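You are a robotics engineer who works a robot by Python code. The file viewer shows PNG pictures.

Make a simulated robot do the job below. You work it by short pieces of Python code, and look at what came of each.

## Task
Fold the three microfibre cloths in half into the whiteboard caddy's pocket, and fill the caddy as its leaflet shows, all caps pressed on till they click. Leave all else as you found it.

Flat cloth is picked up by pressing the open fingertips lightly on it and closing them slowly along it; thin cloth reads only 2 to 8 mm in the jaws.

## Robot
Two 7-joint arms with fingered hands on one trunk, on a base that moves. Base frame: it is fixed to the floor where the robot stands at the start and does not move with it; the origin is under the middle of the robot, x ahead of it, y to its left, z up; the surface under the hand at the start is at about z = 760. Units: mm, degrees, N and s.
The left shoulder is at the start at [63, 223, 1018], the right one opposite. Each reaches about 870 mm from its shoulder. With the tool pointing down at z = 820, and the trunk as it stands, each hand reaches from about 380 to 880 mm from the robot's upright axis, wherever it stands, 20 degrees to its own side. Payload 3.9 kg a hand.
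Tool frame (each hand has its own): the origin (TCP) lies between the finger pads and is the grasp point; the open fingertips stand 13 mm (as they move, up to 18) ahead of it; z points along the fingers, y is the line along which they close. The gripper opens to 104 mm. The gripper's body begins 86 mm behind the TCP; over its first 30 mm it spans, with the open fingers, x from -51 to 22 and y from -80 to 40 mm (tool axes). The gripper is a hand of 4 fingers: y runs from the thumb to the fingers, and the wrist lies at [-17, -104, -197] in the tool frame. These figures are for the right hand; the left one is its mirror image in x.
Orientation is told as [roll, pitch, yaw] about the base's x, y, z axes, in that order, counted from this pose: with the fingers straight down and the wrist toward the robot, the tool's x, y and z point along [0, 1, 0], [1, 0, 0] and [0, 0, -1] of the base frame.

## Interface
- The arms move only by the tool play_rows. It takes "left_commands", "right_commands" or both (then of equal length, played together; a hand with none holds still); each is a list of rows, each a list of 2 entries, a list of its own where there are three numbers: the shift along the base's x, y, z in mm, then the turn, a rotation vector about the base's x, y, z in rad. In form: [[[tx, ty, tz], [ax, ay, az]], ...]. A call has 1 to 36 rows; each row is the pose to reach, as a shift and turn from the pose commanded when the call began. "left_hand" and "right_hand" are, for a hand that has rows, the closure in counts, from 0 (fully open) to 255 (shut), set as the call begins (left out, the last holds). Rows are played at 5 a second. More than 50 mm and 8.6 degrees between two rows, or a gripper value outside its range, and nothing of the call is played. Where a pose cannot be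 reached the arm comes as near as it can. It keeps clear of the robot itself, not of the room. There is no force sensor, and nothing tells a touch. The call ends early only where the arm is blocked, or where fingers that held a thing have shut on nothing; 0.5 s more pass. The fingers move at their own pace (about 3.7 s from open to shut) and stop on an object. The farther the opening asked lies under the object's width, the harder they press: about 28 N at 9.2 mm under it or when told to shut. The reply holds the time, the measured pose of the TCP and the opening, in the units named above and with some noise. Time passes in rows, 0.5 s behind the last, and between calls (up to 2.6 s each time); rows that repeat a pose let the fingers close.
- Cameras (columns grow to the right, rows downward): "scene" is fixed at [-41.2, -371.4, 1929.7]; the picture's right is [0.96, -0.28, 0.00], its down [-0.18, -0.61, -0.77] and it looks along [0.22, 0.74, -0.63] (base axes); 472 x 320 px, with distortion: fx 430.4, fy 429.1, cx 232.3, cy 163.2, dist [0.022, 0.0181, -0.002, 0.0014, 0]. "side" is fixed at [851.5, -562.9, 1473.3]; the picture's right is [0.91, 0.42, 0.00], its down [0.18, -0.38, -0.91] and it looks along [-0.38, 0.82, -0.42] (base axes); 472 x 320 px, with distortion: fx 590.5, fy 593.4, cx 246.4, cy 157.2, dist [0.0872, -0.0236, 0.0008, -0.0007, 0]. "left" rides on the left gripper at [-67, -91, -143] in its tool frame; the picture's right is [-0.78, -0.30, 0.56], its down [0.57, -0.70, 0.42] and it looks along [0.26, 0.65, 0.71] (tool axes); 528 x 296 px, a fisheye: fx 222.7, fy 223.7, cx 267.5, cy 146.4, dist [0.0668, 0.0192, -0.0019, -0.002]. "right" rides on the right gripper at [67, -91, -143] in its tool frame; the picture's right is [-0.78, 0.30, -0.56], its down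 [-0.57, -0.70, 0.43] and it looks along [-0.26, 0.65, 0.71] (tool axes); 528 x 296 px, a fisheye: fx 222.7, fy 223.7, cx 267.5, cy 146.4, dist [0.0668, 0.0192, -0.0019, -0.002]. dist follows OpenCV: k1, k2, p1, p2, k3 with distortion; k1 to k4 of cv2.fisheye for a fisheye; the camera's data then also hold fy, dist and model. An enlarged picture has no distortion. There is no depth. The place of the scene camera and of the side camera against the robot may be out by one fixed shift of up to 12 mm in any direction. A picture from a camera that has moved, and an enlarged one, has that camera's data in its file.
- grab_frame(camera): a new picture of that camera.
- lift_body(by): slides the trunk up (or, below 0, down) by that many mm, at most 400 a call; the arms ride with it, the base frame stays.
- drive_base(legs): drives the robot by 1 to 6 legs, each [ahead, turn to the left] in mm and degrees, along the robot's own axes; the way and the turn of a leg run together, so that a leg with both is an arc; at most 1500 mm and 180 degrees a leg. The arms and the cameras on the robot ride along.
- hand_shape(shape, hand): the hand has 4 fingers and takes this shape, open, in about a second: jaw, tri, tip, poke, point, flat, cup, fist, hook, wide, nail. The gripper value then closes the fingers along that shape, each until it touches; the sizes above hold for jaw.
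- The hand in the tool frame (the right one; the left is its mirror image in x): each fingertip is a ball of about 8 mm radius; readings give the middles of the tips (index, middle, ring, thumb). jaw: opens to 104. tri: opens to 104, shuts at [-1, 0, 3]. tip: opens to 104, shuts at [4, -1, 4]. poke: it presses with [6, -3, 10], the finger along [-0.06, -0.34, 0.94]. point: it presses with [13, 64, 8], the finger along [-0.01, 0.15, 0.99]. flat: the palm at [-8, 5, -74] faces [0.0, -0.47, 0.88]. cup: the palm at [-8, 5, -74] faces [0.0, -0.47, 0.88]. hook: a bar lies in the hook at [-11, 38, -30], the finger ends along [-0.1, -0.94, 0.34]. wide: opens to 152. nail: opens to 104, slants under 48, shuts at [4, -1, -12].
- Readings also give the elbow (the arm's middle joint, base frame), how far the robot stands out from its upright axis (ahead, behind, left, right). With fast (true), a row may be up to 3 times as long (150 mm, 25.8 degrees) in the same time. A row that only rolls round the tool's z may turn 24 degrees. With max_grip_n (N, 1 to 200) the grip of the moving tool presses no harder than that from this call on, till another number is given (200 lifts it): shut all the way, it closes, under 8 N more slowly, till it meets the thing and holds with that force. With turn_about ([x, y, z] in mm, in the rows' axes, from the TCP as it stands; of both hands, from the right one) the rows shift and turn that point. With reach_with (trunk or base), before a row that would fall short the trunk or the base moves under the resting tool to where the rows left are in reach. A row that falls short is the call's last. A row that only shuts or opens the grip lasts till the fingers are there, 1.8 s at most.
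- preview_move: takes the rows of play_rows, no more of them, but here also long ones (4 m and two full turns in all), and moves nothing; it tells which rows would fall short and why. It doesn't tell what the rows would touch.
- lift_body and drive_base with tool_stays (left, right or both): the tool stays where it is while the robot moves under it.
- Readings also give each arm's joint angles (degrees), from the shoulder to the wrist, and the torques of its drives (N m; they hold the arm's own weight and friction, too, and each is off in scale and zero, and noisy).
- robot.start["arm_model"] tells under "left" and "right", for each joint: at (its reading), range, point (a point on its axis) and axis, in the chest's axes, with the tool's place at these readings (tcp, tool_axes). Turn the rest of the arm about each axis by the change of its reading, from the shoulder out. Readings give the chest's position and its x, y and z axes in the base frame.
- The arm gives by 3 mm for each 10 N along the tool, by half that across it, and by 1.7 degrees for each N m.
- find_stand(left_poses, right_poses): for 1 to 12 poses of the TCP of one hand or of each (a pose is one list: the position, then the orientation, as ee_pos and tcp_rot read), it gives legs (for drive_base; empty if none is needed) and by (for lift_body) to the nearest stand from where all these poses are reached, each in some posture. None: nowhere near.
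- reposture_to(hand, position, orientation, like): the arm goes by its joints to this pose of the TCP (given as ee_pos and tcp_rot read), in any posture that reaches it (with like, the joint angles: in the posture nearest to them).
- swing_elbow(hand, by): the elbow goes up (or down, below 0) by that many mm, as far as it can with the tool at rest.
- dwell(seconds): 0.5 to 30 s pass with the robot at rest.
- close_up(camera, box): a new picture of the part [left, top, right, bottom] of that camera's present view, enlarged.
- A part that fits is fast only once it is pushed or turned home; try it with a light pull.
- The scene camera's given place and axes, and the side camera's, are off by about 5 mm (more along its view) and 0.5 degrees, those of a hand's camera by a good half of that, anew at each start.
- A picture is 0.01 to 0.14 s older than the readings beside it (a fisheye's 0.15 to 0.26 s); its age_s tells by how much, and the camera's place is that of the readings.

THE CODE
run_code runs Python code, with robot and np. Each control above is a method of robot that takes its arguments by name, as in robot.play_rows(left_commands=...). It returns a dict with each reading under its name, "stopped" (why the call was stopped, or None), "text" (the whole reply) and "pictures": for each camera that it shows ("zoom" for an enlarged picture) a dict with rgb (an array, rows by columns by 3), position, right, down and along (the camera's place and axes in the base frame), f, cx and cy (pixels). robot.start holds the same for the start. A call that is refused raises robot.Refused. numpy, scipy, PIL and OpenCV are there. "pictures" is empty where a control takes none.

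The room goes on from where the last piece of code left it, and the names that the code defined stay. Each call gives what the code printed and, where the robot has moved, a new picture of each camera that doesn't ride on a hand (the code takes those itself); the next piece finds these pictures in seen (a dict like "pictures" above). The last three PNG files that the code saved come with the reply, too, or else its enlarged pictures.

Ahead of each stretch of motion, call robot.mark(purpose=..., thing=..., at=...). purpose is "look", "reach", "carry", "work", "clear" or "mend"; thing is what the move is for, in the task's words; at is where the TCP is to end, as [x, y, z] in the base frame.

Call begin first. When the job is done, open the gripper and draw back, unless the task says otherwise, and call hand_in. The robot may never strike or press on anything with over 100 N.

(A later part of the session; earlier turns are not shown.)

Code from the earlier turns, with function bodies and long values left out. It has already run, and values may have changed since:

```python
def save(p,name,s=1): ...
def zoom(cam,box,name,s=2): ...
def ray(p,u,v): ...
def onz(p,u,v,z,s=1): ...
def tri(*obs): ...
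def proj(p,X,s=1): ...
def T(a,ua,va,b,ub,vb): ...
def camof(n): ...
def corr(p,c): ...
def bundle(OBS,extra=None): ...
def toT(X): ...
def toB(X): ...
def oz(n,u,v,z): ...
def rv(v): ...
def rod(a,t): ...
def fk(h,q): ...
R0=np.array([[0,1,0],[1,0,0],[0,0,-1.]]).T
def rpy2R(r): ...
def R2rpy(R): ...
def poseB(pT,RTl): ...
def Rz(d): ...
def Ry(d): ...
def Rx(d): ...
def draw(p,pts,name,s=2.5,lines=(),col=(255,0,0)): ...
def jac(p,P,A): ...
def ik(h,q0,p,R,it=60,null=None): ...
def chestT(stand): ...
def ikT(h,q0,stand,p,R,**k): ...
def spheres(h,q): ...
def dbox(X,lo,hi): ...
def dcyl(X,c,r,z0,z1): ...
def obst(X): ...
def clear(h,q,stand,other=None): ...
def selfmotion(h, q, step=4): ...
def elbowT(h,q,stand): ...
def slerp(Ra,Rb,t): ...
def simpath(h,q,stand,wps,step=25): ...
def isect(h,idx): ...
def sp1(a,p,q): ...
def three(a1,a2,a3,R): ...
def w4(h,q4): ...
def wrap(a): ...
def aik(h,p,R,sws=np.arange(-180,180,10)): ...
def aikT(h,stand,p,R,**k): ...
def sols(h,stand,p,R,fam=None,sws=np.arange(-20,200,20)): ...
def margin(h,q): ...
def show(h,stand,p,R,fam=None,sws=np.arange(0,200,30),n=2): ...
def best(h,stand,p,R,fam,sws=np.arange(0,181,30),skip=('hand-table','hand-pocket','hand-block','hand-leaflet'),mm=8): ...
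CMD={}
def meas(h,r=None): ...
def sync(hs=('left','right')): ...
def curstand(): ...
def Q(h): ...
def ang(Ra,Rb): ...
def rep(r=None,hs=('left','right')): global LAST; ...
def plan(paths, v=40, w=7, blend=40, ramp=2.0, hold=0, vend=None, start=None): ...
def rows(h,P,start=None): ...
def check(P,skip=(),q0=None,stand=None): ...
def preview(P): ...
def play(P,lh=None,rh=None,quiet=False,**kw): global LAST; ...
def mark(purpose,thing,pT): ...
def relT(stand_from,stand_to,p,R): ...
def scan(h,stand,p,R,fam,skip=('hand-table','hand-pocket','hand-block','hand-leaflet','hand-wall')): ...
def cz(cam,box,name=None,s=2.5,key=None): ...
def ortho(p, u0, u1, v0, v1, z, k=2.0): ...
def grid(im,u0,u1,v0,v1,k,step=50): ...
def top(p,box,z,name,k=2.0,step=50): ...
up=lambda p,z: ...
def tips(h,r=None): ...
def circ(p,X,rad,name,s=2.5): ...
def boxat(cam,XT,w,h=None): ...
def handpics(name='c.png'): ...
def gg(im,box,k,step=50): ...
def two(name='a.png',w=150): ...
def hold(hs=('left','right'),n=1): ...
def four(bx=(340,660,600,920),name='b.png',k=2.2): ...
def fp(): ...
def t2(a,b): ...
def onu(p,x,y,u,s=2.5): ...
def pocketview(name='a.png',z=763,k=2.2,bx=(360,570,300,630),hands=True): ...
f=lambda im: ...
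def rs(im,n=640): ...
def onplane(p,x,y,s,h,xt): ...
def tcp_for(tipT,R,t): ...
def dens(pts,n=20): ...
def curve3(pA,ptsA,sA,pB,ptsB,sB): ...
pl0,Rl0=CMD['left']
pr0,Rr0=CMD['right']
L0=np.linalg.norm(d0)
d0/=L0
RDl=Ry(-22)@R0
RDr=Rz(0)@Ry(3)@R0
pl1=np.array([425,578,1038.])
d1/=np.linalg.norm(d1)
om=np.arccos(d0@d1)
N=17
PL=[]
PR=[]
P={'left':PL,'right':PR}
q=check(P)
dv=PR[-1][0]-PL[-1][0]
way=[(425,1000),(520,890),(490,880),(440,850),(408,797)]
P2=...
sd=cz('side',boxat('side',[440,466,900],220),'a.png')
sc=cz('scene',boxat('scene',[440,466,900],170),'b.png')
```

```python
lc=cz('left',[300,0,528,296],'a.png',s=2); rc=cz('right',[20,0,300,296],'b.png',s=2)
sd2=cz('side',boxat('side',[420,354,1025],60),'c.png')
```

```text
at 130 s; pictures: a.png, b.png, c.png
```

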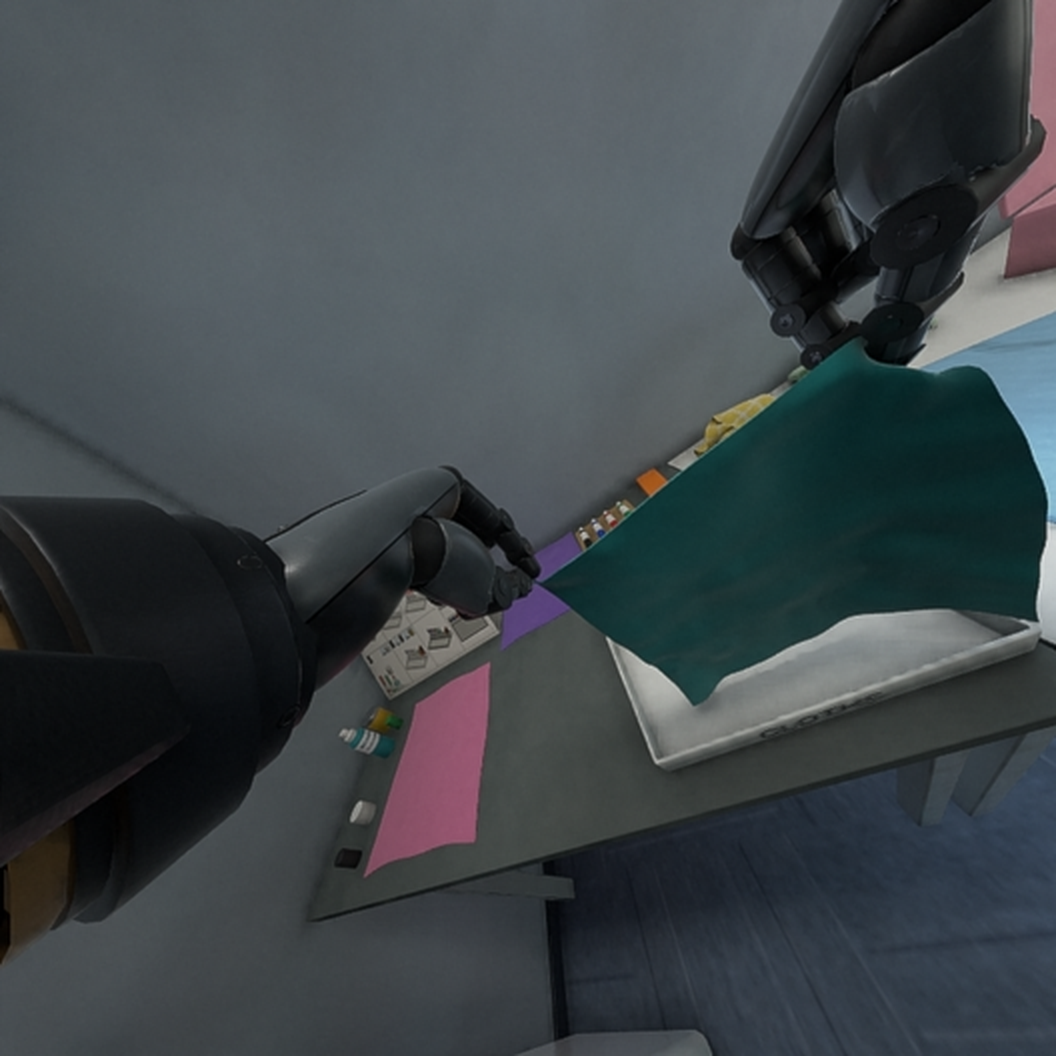

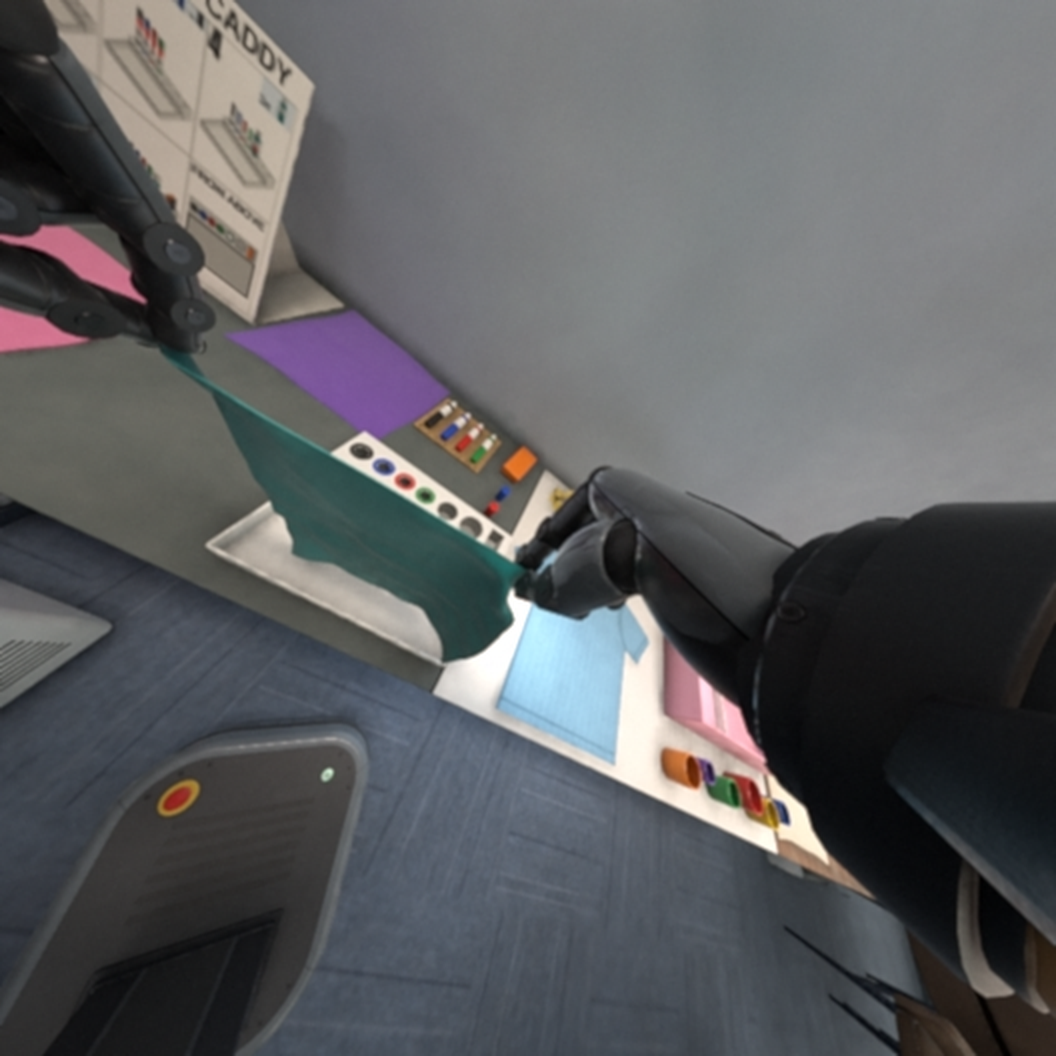

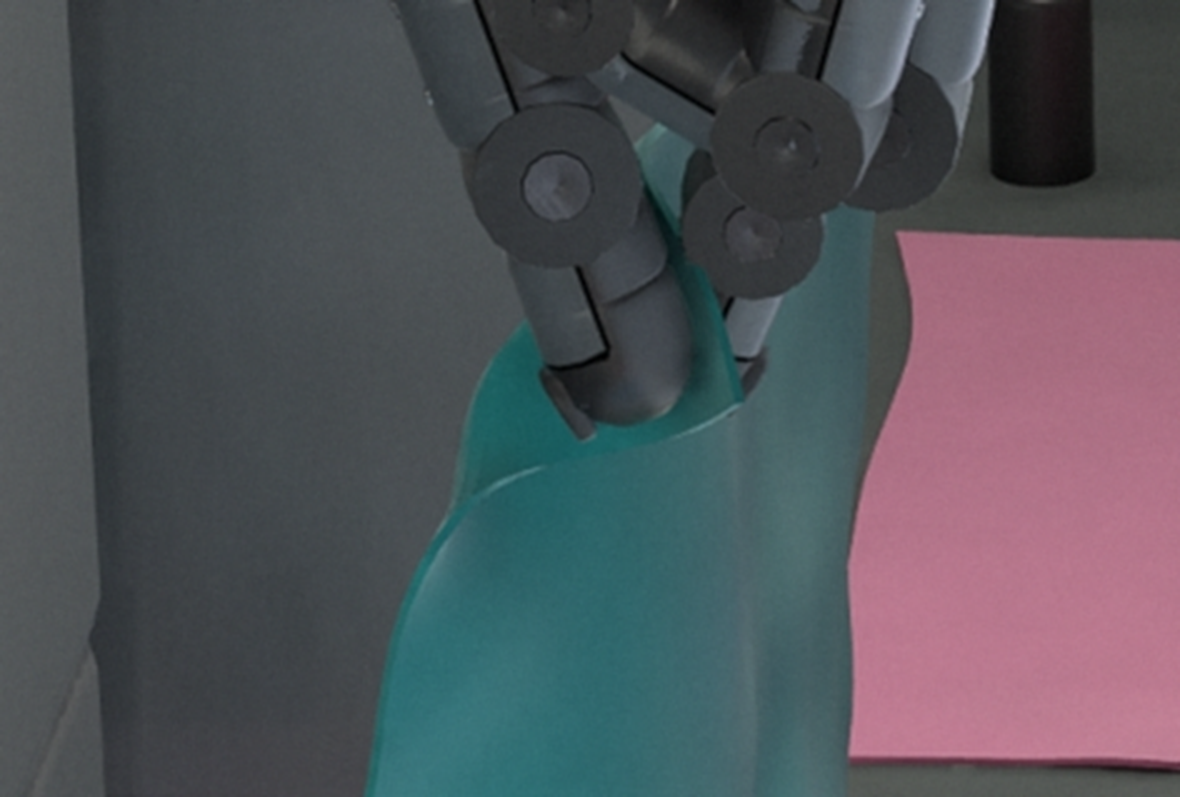

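```python
for nm,o in (('BR LS',[(lc,1037,622,2),(sd,413,717,2.5)]),('BL L-Sc',[(lc,695,706,2),(sc,444,483,2.5)]),('BL R-Sc',[(rc,293,553,2),(sc,444,483,2.5)]),('BL LR',[(rc,293,553,2),(lc,695,706,2)])):
    X,e=tri(*o); print(nm,toT(X).round(1),e)
print('bottom',curve3(lc,[(722,680),(800,645),(850,616),(940,608),(990,614)],2,sc,[(444,483),(475,503),(515,520),(545,555),(590,585),(625,618),(660,637)],2.5))
print('bottomS',curve3(lc,[(850,616),(900,611),(940,608),(990,614)],2,sd,[(413,717),(465,708),(500,690),(540,678),(570,630),(590,575)],2.5))
print('right edge',curve3(lc,[(1040,560),(1045,490),(1015,415),(980,367)],2,sd,[(413,717),(420,620),(432,560),(430,470),(442,380),(455,290),(470,255)],2.5))
print('left edge',curve3(lc,[(660,665),(608,634),(575,612)],2,sc,[(444,483),(453,430),(455,365),(443,320),(437,220),(432,115)],2.5))
```

```text
BR LS [376.7 327.3 812.8] [0.8, 0.8]
BL L-Sc [411.2 552.8 787.3] [0.7, 0.7]
BL R-Sc [406.7 544.1 797.2] [1.7, 1.7]
BL LR [414.1 552.2 775.1] [2.8, 2.8]
bottom [[425.1 514.1 783.9   0.1]
 [421.2 436.2 799.2   0. ]
 [423.2 390.4 807.7   0.2]
 [381.  380.  874.8   0. ]
 [359.1 388.2 908.8   0.1]]
bottomS [[425.3 388.5 802.7   0.1]
 [412.9 364.  807.7   0. ]
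 [403.8 347.9 811.    0.1]
 [390.1 335.4 811.4   0.1]]
right edge [[ 384.6  327.3  874.6    0. ]
 [ 388.9  329.3  931.4    0. ]
 [ 397.   337.2  982.     0.2]
 [ 404.5  344.  1012.     0.1]]
left edge [[418.8 551.3 874.4   0. ]
 [423.8 567.7 943.3   0.4]
 [430.3 576.9 978.3   0.2]]
at 130 s; pictures: none, as the robot has not moved
```

```python
n=np.array([0.78,0.59,0.21]); n/=np.linalg.norm(n)
E1=np.array([0.68,-0.22,-0.70]); E1-=n*(n@E1); E1/=np.linalg.norm(E1); E2=np.cross(E1,n)
E2*=np.sign(E2@np.array([0.4,-0.77,0.47]))
Rid=np.array([n,E1,-E2]); print(np.linalg.det(Rid),R2rpy(Rid),ang(Rid,RDr))
way=[(425,1000),(520,890),(490,880),(440,850),(408,797)]
for yaw,al,g,gl in ((-35,15,-20,-15),(-35,25,-20,-20),(-45,15,-25,-20),(-30,25,-30,-25)):
    Rr=Rz(yaw)@Ry(-al)@Rx(g)@R0; Rl=Rz(-8)@Ry(-22)@Rx(gl)@R0
    print(yaw,al,g,gl,'left',ang(Rr,Rid).round(0),'E1',(Rr@E1).round(2),'E2',(Rr@E2).round(2))
    pl=np.array([430,588,1036.]); dv=np.array([0,-228,-12.])
    P=plan({'left':[(pl,Rl)],'right':[(pl+dv,Rr)]},w=6); q=check(P)
    P2=plan({'left':[([u,588,z],Rl) for u,z in way],'right':[(np.array([u,588,z])+dv*[1,1,0.3],Rr) for u,z in way]},v=20,start={'left':P['left'][-1],'right':P['right'][-1]})
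    check(P2,q0=q)
```

```text
1.0 [-32.6 -45.4 -32.9] 71.6367735628448
-35 15 -20 -15 left 32.0 E1 [0.  0.9 0.4] E2 [-0.3  0.4 -0.8]
  sim left rows 9 err 0.0 margin 10 q [ 26.  12. -13. 131.  33. -88.  18.] el [ 65. 690. 889.] [(43, 'cam-owrist', 8), (66, 'cam-ocam', 2), (67, 'hand-ocam', 5), (93, 'elbow-chest', 7)]
  sim right rows 9 err 0.1 margin 1 q [ 121.   53. -106.  108.  -93.  114.  -63.] el [ 345.  175. 1319.] [(43, 'wrist-ocam', 8), (66, 'cam-ocam', 2), (67, 'cam-ohand', 5), (168, 'wrist-chest', 0)]
  sim left rows 19 err 0.1 margin 12 q [ -4.  14. -23. 121.  29. -53.  -2.] el [-86. 650. 846.] [(44, 'cam-owrist', 0), (57, 'hand-pocket', 18), (68, 'elbow-chest', 11), (68, 'fore-chest', 17)]
  sim right rows 19 err 0.1 margin 2 q [  96.   33. -115.   99. -105.  101.  -43.] el [ 388.  252. 1187.] [(44, 'wrist-ocam', 0), (62, 'hand-pocket', 18), (91, 'hand-table', 18), (131, 'hand-block', 17)]
-35 25 -20 -20 left 23.0 E1 [-0.1  0.9  0.3] E2 [-0.2  0.3 -0.9]
  sim left rows 10 err 0.0 margin 10 q [ 26.  11. -10. 130.  38. -88.  17.] el [ 64. 684. 886.] [(23, 'cam-owrist', 9), (60, 'cam-ocam', 3), (87, 'elbow-chest', 9), (189, 'elbow-disp', 0)]
  sim right rows 10 err 0.1 margin 0 q [ 127.   45. -114.  108.  -92.  114.  -57.] el [ 331.  216. 1339.] [(23, 'wrist-ocam', 9), (60, 'cam-ocam', 3), (165, 'wrist-chest', 1), (182, 'elbow-chest', 9)]
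  sim left rows 19 err 0.1 margin 13 q [ -4.  11. -19. 120.  37. -56.  -7.] el [-80. 641. 844.] [(23, 'cam-owrist', 0), (55, 'hand-pocket', 18), (62, 'elbow-chest', 11), (68, 'fore-chest', 18)]
  sim right rows 19 err 0.1 margin 2 q [  99.   23. -121.   95. -102.  104.  -36.] el [ 373.  300. 1186.] [(23, 'wrist-ocam', 0), (57, 'hand-pocket', 18), (77, 'cam-pocket', 16), (85, 'cam-table', 18)]
-45 15 -25 -20 left 32.0 E1 [0.2 0.9 0.4] E2 [-0.3  0.4 -0.9]
  sim left rows 11 err 0.1 margin 10 q [ 25.  11. -10. 130.  38. -88.  17.] el [ 64. 684. 886.] [(51, 'hand-ocam', 8), (69, 'cam-ocam', 2), (87, 'elbow-chest', 10), (189, 'elbow-disp', 0)]
  sim right rows 11 err 0.0 margin 0 q [ 124.   46. -115.   98.  -82.  115.  -62.] el [ 339.  208. 1328.] [(51, 'cam-ohand', 8), (69, 'cam-ocam', 2), (169, 'wrist-chest', 0), (187, 'elbow-chest', 10)]
  sim left rows 19 err 0.1 margin 13 q [ -4.  11. -19. 120.  37. -56.  -7.] el [-80. 641. 844.] [(52, 'hand-ocam', 0), (55, 'hand-pocket', 18), (62, 'elbow-chest', 11), (68, 'fore-chest', 18)]
  sim right rows 19 err 0.1 margin 1 q [  99.   28. -121.   89.  -90.  100.  -44.] el [ 380.  278. 1193.] [(52, 'cam-ohand', 0), (60, 'hand-pocket', 18), (89, 'hand-table', 18), (121, 'hand-block', 17)]
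-30 25 -30 -25 left 21.0 E1 [-0.   1.   0.2] E2 [-0.3  0.2 -0.9]
  sim left rows 11 err 0.0 margin 10 q [ 25.   9.  -7. 129.  42. -87.  16.] el [ 63. 678. 884.] [(24, 'cam-owrist', 10), (60, 'cam-ocam', 3), (82, 'elbow-chest', 10), (189, 'elbow-disp', 0)]
  sim right rows 11 err 0.1 margin 1 q [ 128.   40. -118.  104.  -90.  114.  -65.] el [ 326.  239. 1341.] [(24, 'wrist-ocam', 10), (60, 'cam-ocam', 3), (167, 'wrist-chest', 0), (174, 'elbow-chest', 10)]
  sim left rows 19 err 0.1 margin 14 q [ -3.   9. -15. 118.  44. -59. -10.] el [-73. 632. 843.] [(24, 'cam-owrist', 0), (53, 'hand-pocket', 18), (56, 'elbow-chest', 11), (78, 'hand-table', 18)]
  sim right rows 19 err 0.1 margin 1 q [ 100.   19. -124.   90.  -97.  105.  -45.] el [ 365.  319. 1183.] [(24, 'wrist-ocam', 0), (38, 'cam-pocket', 18), (65, 'cam-table', 18), (132, 'hand-block', 16)]
at 130 s; pictures: none, as the robot has not moved
```

```python
for yaw,al,g,yl,gl in ((-35,22,-10,-8,-15),(-40,25,-8,-10,-18),(-30,25,-8,-8,-15),(-40,28,0,-10,-15)):
    Rr=Rz(yaw)@Ry(-al)@Rx(g)@R0; Rl=Rz(yl)@Ry(-22)@Rx(gl)@R0
    print(yaw,al,g,gl,'left',ang(Rr,Rid).round(0),'E1',(Rr@E1).round(2),'E2',(Rr@E2).round(2))
    pl=np.array([430,584,1036.]); dv=np.array([0,-227,-15.])
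    P=plan({'left':[(pl,Rl)],'right':[(pl+dv,Rr)]},w=6); q=check(P); preview(P)
```

```text
-35 22 -10 -15 left 32.0 E1 [-0.1  0.9  0.5] E2 [-0.2  0.5 -0.9]
  sim left rows 9 err 0.1 margin 10 q [ 26.  12. -14. 132.  32. -88.  18.] el [ 65. 689. 888.] [(39, 'cam-owrist', 8), (61, 'cam-ocam', 3), (92, 'elbow-chest', 8), (188, 'elbow-disp', 0)]
  sim right rows 9 err 0.1 margin 1 q [ 119.   55. -104.  116. -101.  114.  -53.] el [ 347.  165. 1315.] [(39, 'wrist-ocam', 8), (61, 'cam-ocam', 3), (160, 'wrist-chest', 2), (288, 'hand-pocket', 8)]
  preview: every row is in reach
-40 25 -8 -18 left 29.0 E1 [-0.1  0.9  0.5] E2 [-0.1  0.5 -0.9]
  sim left rows 10 err 0.0 margin 10 q [ 26.  11. -11. 130.  38. -88.  16.] el [ 66. 687. 888.] [(40, 'cam-owrist', 9), (64, 'cam-ocam', 3), (90, 'elbow-chest', 9), (188, 'elbow-disp', 0)]
  sim right rows 10 err 0.1 margin 2 q [ 124.   51. -110.  114.  -97.  113.  -47.] el [ 338.  188. 1331.] [(40, 'wrist-ocam', 9), (64, 'cam-ocam', 3), (159, 'wrist-chest', 2), (286, 'hand-pocket', 9)]
  preview: every row is in reach
-30 25 -8 -15 left 33.0 E1 [-0.3  0.8  0.5] E2 [-0.2  0.4 -0.9]
  sim left rows 9 err 0.1 margin 10 q [ 26.  12. -14. 132.  32. -88.  18.] el [ 65. 689. 888.] [(52, 'cam-owrist', 8), (58, 'cam-ocam', 4), (92, 'elbow-chest', 7), (188, 'elbow-disp', 0)]
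  sim right rows 9 err 0.1 margin 2 q [ 121.   56. -105.  121. -105.  113.  -52.] el [ 343.  162. 1321.] [(52, 'wrist-ocam', 8), (58, 'cam-ocam', 4), (151, 'wrist-chest', 3), (286, 'hand-pocket', 8)]
  preview: every row is in reach
-40 28 0 -15 left 34.0 E1 [-0.2  0.8  0.5] E2 [-0.   0.5 -0.9]
  sim left rows 10 err 0.1 margin 10 q [ 26.  12. -13. 131.  35. -88.  17.] el [ 66. 690. 890.] [(49, 'cam-owrist', 9), (60, 'cam-ocam', 4), (93, 'elbow-chest', 9), (188, 'elbow-disp', 0)]
  sim right rows 10 err 0.1 margin 1 q [ 123.   52. -108.  120. -103.  114.  -40.] el [ 339.  180. 1328.] [(49, 'wrist-ocam', 9), (60, 'cam-ocam', 4), (146, 'wrist-chest', 4), (283, 'hand-pocket', 9)]
  preview: every row is in reach
at 130 s; pictures: scene, side
```

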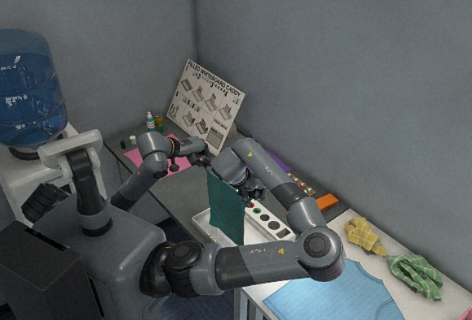

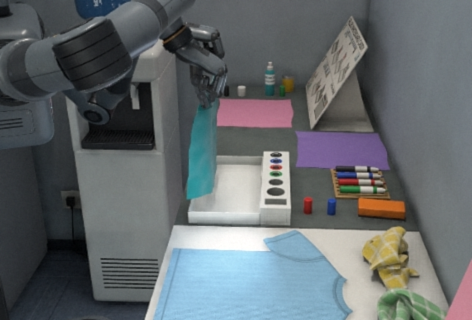

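```python
Rr=Rz(-40)@Ry(-25)@Rx(-10)@R0; Rl=Rz(-10)@Ry(-22)@Rx(-18)@R0
pl=np.array([428,582,1036.]); dv=np.array([0,-226,-15.])
P=plan({'left':[(pl,Rl)],'right':[(pl+dv,Rr)]},w=6.5); q=check(P)
if preview(P): play(P)
```

```text
sim left rows 10 err 0.0 margin 10 q [ 26.  11. -11. 131.  37. -88.  16.] el [ 65. 686. 887.] [(34, 'cam-owrist', 9), (63, 'cam-ocam', 3), (89, 'elbow-chest', 9), (188, 'elbow-disp', 0)]
  sim right rows 10 err 0.1 margin 1 q [ 124.   50. -110.  113.  -96.  114.  -48.] el [ 338.  192. 1331.] [(34, 'wrist-ocam', 9), (63, 'cam-ocam', 3), (160, 'wrist-chest', 2), (192, 'elbow-chest', 9)]
  preview: every row is in reach
t 132.2 stopped: stopped in row 8 (left hand): the held thing left the tool; the commanded pose is now the measured one stand [ -56.9  362.1   21.1 1131.5]
  NOTE ["left joints allow a turn about the tool's z of: [220.0, -40.0]", "right joints allow a turn about the tool's z of: [250.0, -90.0]", 'stopped in row 8 (left hand): the held thing left the tool; the commanded pose is now the measured one']
  left [ 426.8  583.  1036.8] rpy [-14.9 -21.8  -8. ] err [-1.2  1.   0.8] 4.3 w 0.0 q [ 26.  12. -14. 132.  32. -89.  19.] el [ 65. 688. 889.] [(52, 'cam-owrist'), (91, 'elbow-chest')]
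  right [ 427.1  356.  1023.7] rpy [ -9.7 -19.5 -32.4] err [-0.9  0.   2.7] 9.5 w 0.0 q [ 115.   59.  -98.  119. -104.  115.  -56.] el [ 352.  144. 1302.] [(52, 'wrist-ocam'), (179, 'wrist-chest')]
Traceback (most recent call last):
  File "code98", line 5, in <module>
    if preview(P): play(P)
                   ~~~~^^^
  File "code23", line 73, in play
    if r['stopped']: sync(tuple(P)); raise RuntimeError('stopped: '+str(r['stopped']))
                                     ^^^^^^^^^^^^^^^^^^^^^^^^^^^^^^^^^^^^^^^^^^^^^^^^^
RuntimeError: stopped: stopped in row 8 (left hand): the held thing left the tool; the commanded pose is now the measured one
at 132 s; pictures: scene, side
```

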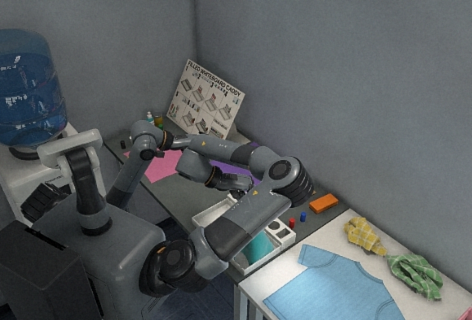

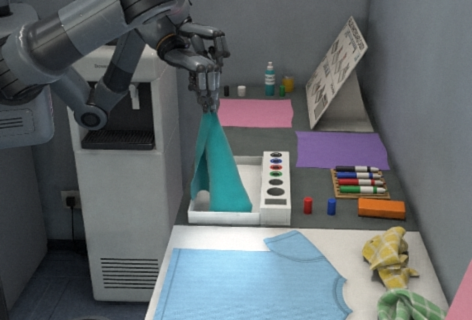

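```python
sd=cz('side',boxat('side',[440,466,900],220),'a.png'); sc=cz('scene',boxat('scene',[440,466,880],150),'b.png'); handpics('c.png')
```

```text
at 134 s; pictures: a.png, b.png, c.png
```

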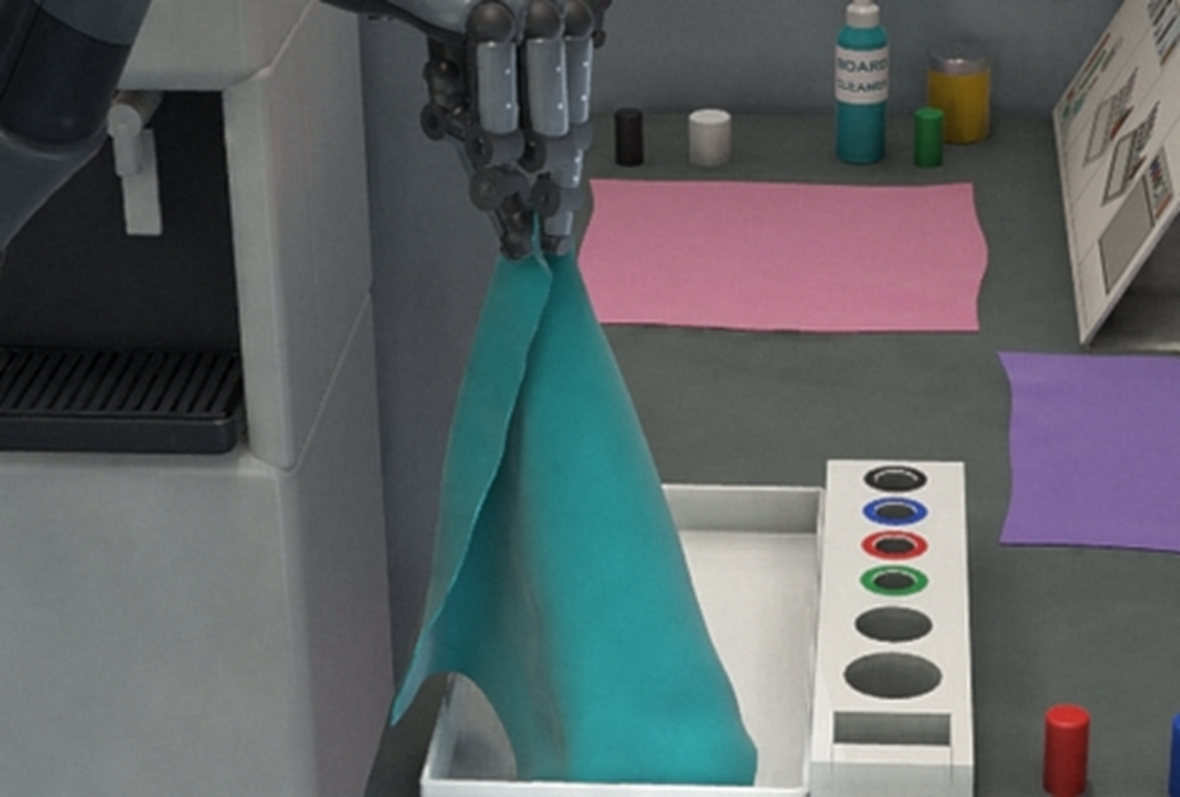

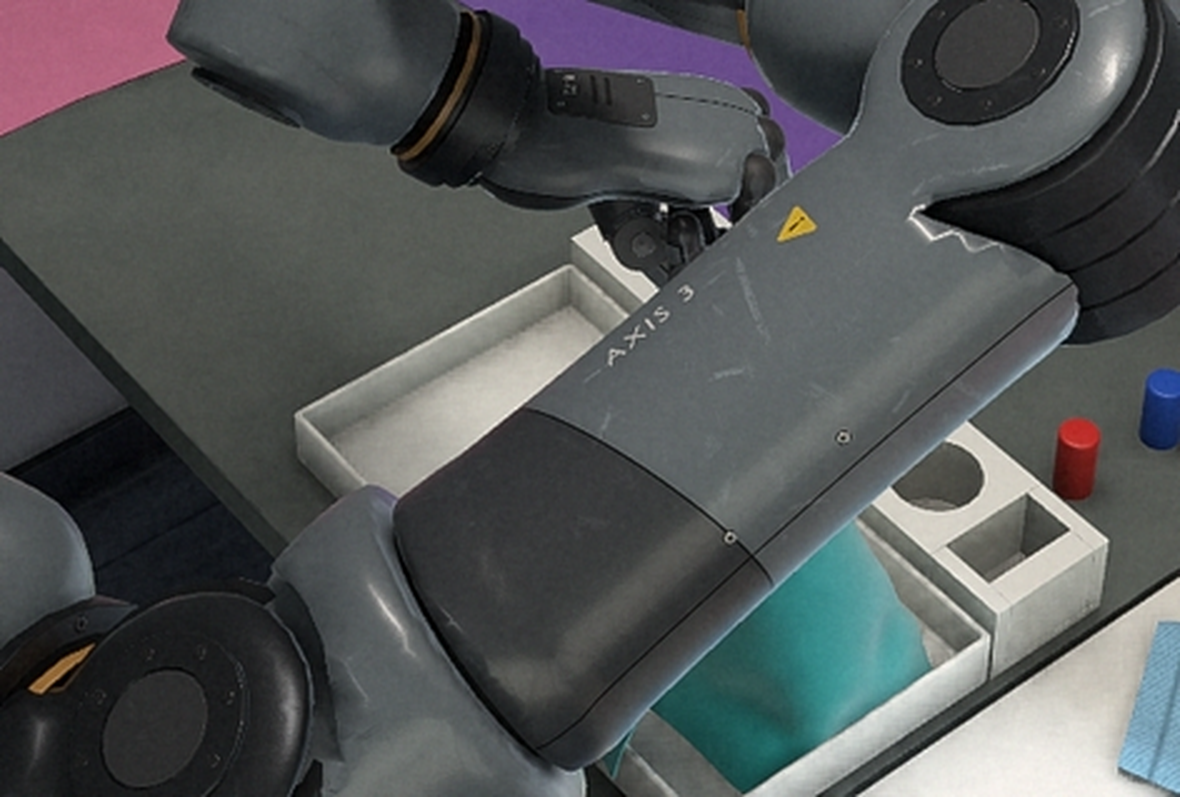

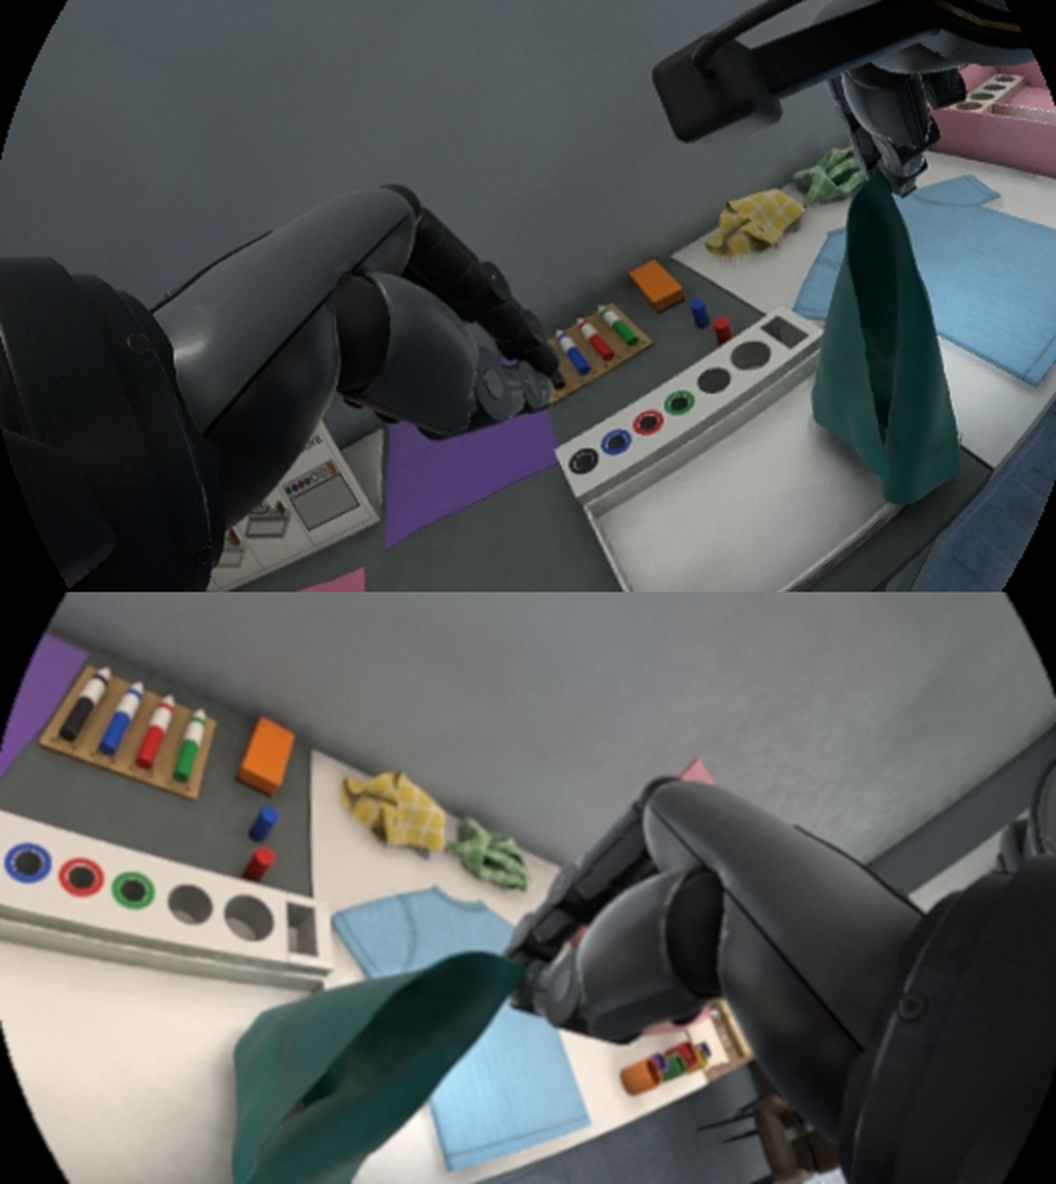

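```python
sd=cz('side',boxat('side',[430,366,830],130),'a.png'); lc=cz('left',[385,110,505,270],'b.png',s=2); rc=cz('right',[90,160,270,296],'c.png',s=2); fp()
```

```text
left [[-7.6, 4.8, 4.4], [11.3, -2.2, -48.4], [30.4, -6.6, -56.8], [1.0, -4.7, 2.9]]
right [[7.1, 2.6, 4.2], [-11.6, -1.8, -57.2], [-30.1, -4.3, -65.2], [-3.5, -5.4, 1.3]]
at 135 s; pictures: a.png, b.png, c.png
```

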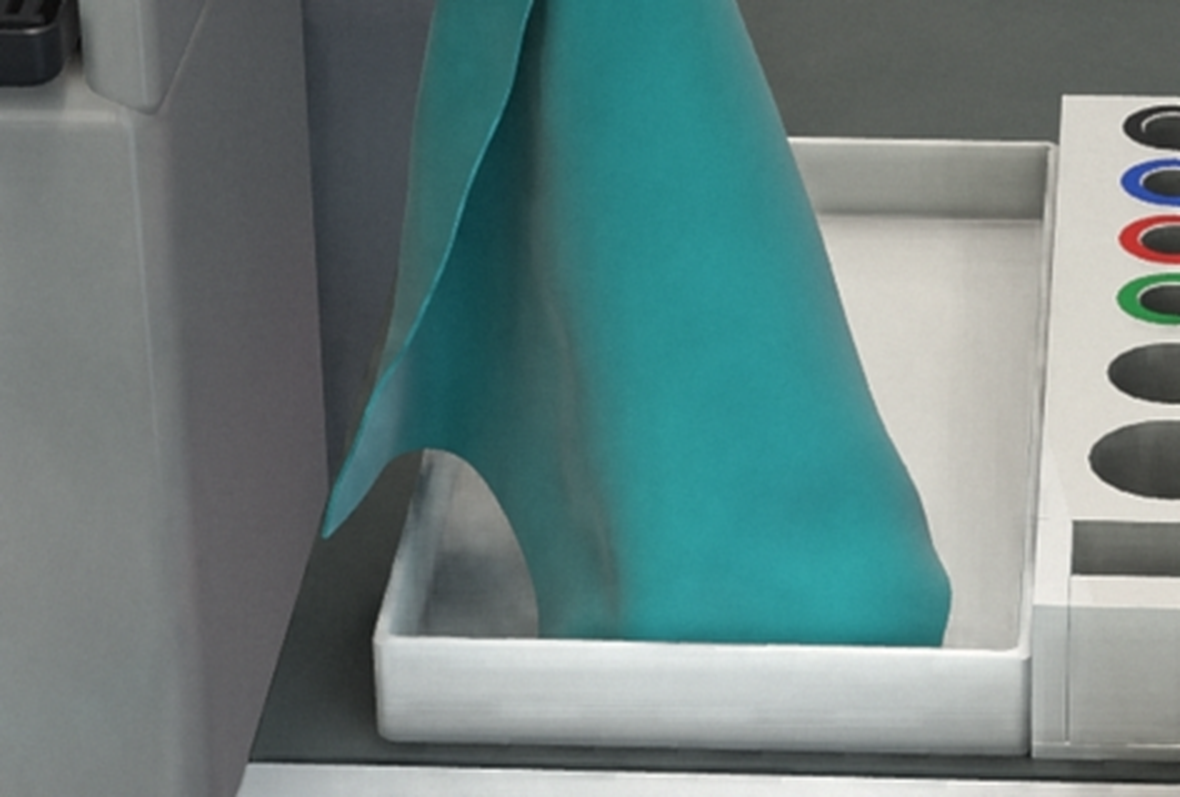

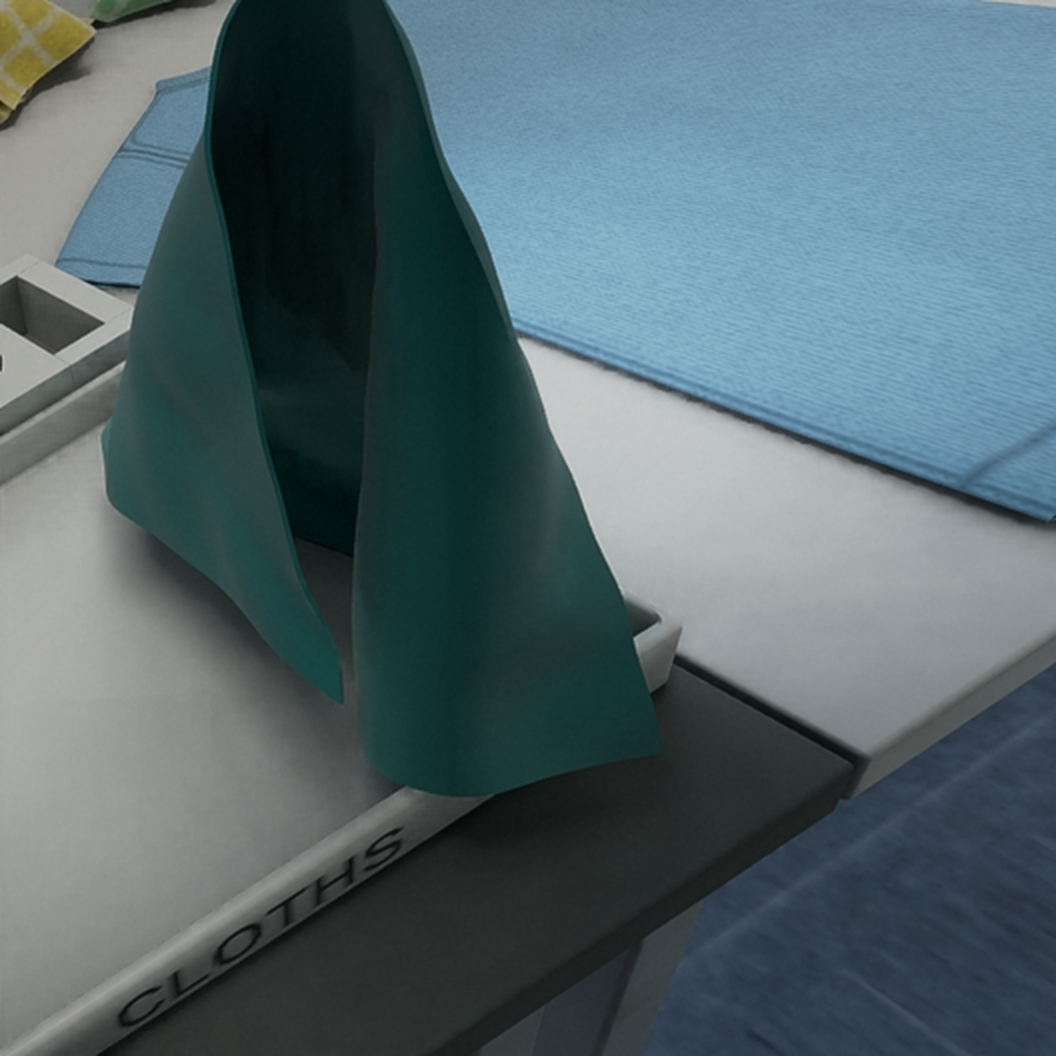

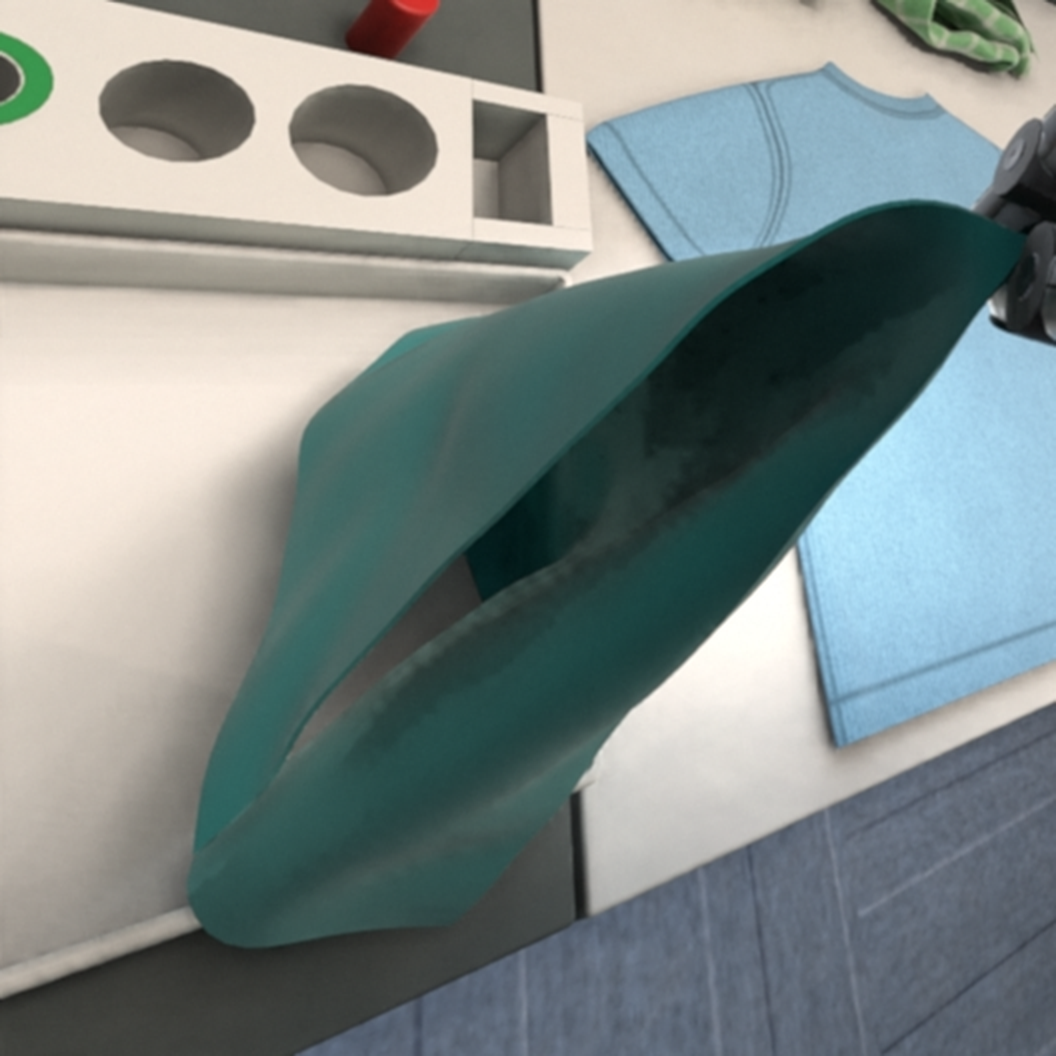

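```python
# offset between the two hand cameras from a sharp common point (BR corner), side camera as the reference
for nm,o in (('BR LS',[(lc,661,753,2),(sd,326,538,2.5)]),('BR RS',[(rc,455,924,2),(sd,326,538,2.5)]),('BR LR',[(rc,455,924,2),(lc,661,753,2)]),('TL LR',[(rc,196,850,2),(lc,342,703,2)])):
    X,e=tri(*o); print(nm,toT(X).round(1),e)
print('E1',curve3(lc,[(338,655),(295,560),(262,430),(225,240),(208,120)],2,rc,[(200,848),(255,800),(300,730),(340,680),(465,550),(600,410),(720,300),(850,215),(920,203)],2))
print('E3',curve3(lc,[(300,675),(250,620),(205,575),(115,507)],2,rc,[(196,850),(203,780),(240,690),(275,600),(297,500),(303,435)],2))
```

```text
BR LS [361.1 359.6 791.4] [0.2, 0.2]
BR RS [358.6 355.6 793.7] [3.4, 3.4]
BR LR [357.3 362.1 801.5] [3.6, 3.6]
TL LR [386.5 424.4 839.7] [2.7, 2.7]
E1 [[ 383.7  432.1  872.9    1.3]
 [ 380.2  448.1  928.3    1.5]
 [ 375.7  462.5  983.     0. ]
 [ 401.2  439.   998.4    0. ]
 [ 410.9  430.3 1017.9    0.1]]
E3 [[417.7 402.1 785.9   0. ]
 [440.8 393.4 778.3   0.1]
 [454.2 395.2 789.6   0.2]
 [474.1 404.7 814.9   3.2]]
at 135 s; pictures: none, as the robot has not moved
```

```python
st=curstand(); print(st, R2rpy(CMD['right'][1]), CMD['right'][1]@n)
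for dz in (0,120):
  s=(st[0],st[1],st[2],st[3]+dz)
  for yaw,al,g in ((-60,10,0),(-60,0,20),(-80,0,0),(-80,0,25),(-100,0,20),(-70,20,20)):
    R=Rz(yaw)@Ry(-al)@Rx(g)@R0; nw=R@n
    print(dz,yaw,al,g,'az %.0f el %.0f'%(np.degrees(np.arctan2(nw[1],nw[0])),np.degrees(np.arcsin(nw[2]))),scan('right',s,[500,430,1090],R,1))
for yaw,al,g in ((20,45,-30),(40,45,-30),(40,30,-20),(60,30,-20),(20,60,-50),(40,60,-50),(0,45,-45)):
    R=Rz(yaw)@Ry(-al)@Rx(g)@R0
    print(yaw,al,g,R.T.round(2).tolist(),scan('left',st,[480,480,870],R,-1),scan('left',st,[480,480,870],R,1))
```

```text
(np.float64(-56.905125230420026), np.float64(362.08248607535575), np.float64(21.14011143271373), np.float64(1131.5)) [ -9.7 -19.5 -32.4] [ 1.   0.3 -0.1]
0 -60 10 0 az -8 el -6 n7 m15 env389/389/389
0 -60 0 20 az -6 el 4 n12 m25 env515/515/515
0 -80 0 0 az -27 el -12 n5 m12 env336/336/336
0 -80 0 25 az -27 el 8 n9 m19 env405/405/405
0 -100 0 20 az -46 el 4 n6 m13 env357/357/357
0 -70 20 20 az -13 el 15 n6 m14 env441/441/441
120 -60 10 0 az -8 el -6 n9 m21 env389/389/389
120 -60 0 20 az -6 el 4 n14 m30 env515/515/515
120 -80 0 0 az -27 el -12 n9 m20 env336/336/336
120 -80 0 25 az -27 el 8 n12 m25 env405/405/405
120 -100 0 20 az -46 el 4 n8 m19 env357/357/357
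120 -70 20 20 az -13 el 15 n7 m18 env441/441/441
20 45 -30 [[0.04, 0.93, -0.35], [0.66, 0.24, 0.71], [0.75, -0.26, -0.61]] n26 m41 env81/90/107 n17 m14 env77/92/113
40 45 -30 [[-0.29, 0.89, -0.35], [0.54, 0.45, 0.71], [0.79, 0.01, -0.61]] n24 m43 env88/90/249 n15 m28 env126/169/286
40 30 -20 [[-0.47, 0.83, -0.3], [0.66, 0.56, 0.5], [0.58, 0.04, -0.81]] n22 m33 env138/138/267 n14 m26 env231/310/327
60 30 -20 [[-0.73, 0.62, -0.3], [0.43, 0.75, 0.5], [0.53, 0.24, -0.81]] n11 m19 env109/109/290 n16 m24 env255/319/327
20 60 -50 [[0.4, 0.83, -0.38], [0.47, 0.17, 0.87], [0.79, -0.53, -0.32]] n12 m36 env39/39/39 n46 m37 env39/39/39
40 60 -50 [[0.1, 0.92, -0.38], [0.38, 0.32, 0.87], [0.92, -0.23, -0.32]] n23 m24 env40/40/49 n27 m32 env59/59/59
0 45 -45 [[0.5, 0.71, -0.5], [0.71, 0.0, 0.71], [0.5, -0.71, -0.5]] n37 m49 env34/51/63 n37 m49 env34/50/63
at 135 s; pictures: none, as the robot has not moved
```

```python
Rr=Rz(-90)@Rx(20)@R0; Rl=Rz(20)@Ry(-35)@Rx(-30)@R0
P=plan({'right':[([450,385,1080],slerp(CMD['right'][1],Rr,0.35)),([490,430,1108],Rr)],'left':[([425,595,980],slerp(CMD['left'][1],Rl,0.35)),([420,580,895],Rl)]},v=25,w=5)
q=check(P); ok=preview(P)
```

```text
sim right rows 14 err 0.1 margin 0 q [ 123.   48. -103.   84.  -80.  115.  -15.] el [ 337.  202. 1332.] [(54, 'wrist-ocam', 0), (156, 'wrist-ocap', 6), (185, 'wrist-chest', 0), (187, 'flange-ohand', 8)]
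  sim left rows 14 err 0.0 margin 10 q [-13.  -0. -28. 129.   0. -40.  18.] el [-105.  564.  844.] [(-4, 'fore-chest', 13), (54, 'cam-owrist', 0), (63, 'elbow-chest', 5), (136, 'hand-pocket', 13)]
  preview: every row is in reach
at 135 s; pictures: scene, side
```

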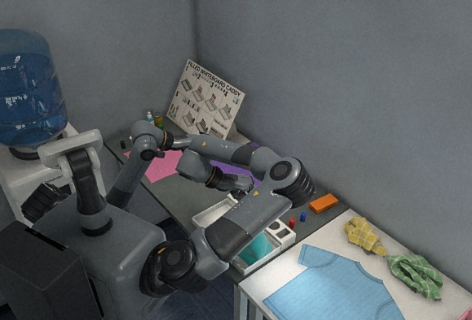

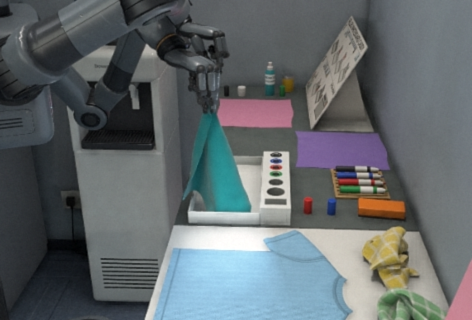

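```python
Rr=Rz(-90)@Rx(22)@R0; Rl=Rz(15)@Ry(-22)@Rx(-30)@R0
P=plan({'right':[([455,385,1080],slerp(CMD['right'][1],Rr,0.35)),([500,440,1108],Rr)],'left':[([445,595,980],slerp(CMD['left'][1],Rl,0.35)),([465,590,900],Rl)]},v=25,w=5)
q=check(P); ok=preview(P)
if ok:
    mark('mend','teal cloth: take the dropped corner again, deeper',[470,500,880])
    r=robot.hand_shape(shape='jaw',hand='left'); LAST=r
    play(P,lh=165); fp()
```

```text
sim right rows 14 err 0.1 margin 0 q [ 122.   46. -102.   82.  -83.  115.  -15.] el [ 340.  212. 1327.] [(53, 'wrist-ocam', 0), (128, 'wrist-ocap', 6), (163, 'flange-ocam', 9), (174, 'hand-ocam', 10)]
  sim left rows 14 err 0.1 margin 12 q [  5.   2. -21. 121.  12. -60.  24.] el [-20. 615. 846.] [(36, 'elbow-chest', 13), (53, 'cam-owrist', 0), (128, 'cap-owrist', 6), (149, 'hand-pocket', 13)]
  preview: every row is in reach
t 139.6 stopped: None stand [ -56.8  361.    21.1 1131.1]
  NOTE ["left joints allow a turn about the tool's z of: [230.0, -40.0]", "right joints allow a turn about the tool's z of: [200.0, -150.0]"]
  right [ 500.   438.9 1107.7] rpy [ 22.1   0.2 -90.1] err [ 0.  -1.1 -0.3] 0.2 w 0.0 q [ 134.   43. -119.   82.  -71.  105.  -17.] el [ 306.  227. 1365.] [(173, 'elbow-chest'), (193, 'hand-ocam')]
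  left [465.4 588.8 900.6] rpy [-29.9 -22.1  14.9] err [ 0.4 -1.2  0.6] 0.1 w 36.7 q [  8.  13. -25. 122.  14. -56.  34.] el [-27. 668. 853.] [(80, 'elbow-chest'), (149, 'hand-pocket')]
left [[-8.9, 26.4, 4.4], [11.1, 26.2, 5.2], [32.5, 27.4, 0.6], [0.2, -26.8, 2.5]]
right [[7.1, 2.6, 4.2], [-11.6, -1.8, -57.2], [-30.1, -4.3, -65.2], [-3.5, -5.4, 1.3]]
at 140 s; pictures: scene, side
```

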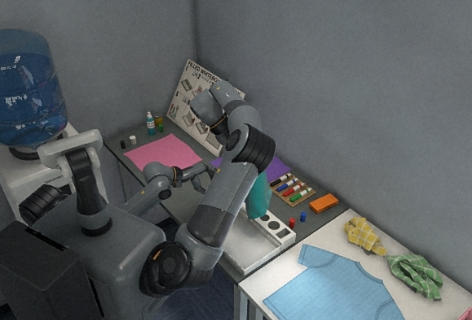

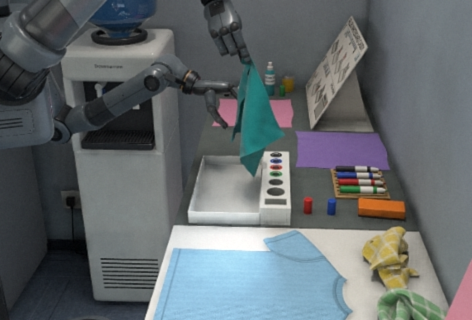

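```python
sd=cz('side',boxat('side',[490,466,880],170),'a.png'); sc=cz('scene',boxat('scene',[490,466,880],130),'b.png'); handpics('c.png')
```

```text
at 141 s; pictures: a.png, b.png, c.png
```

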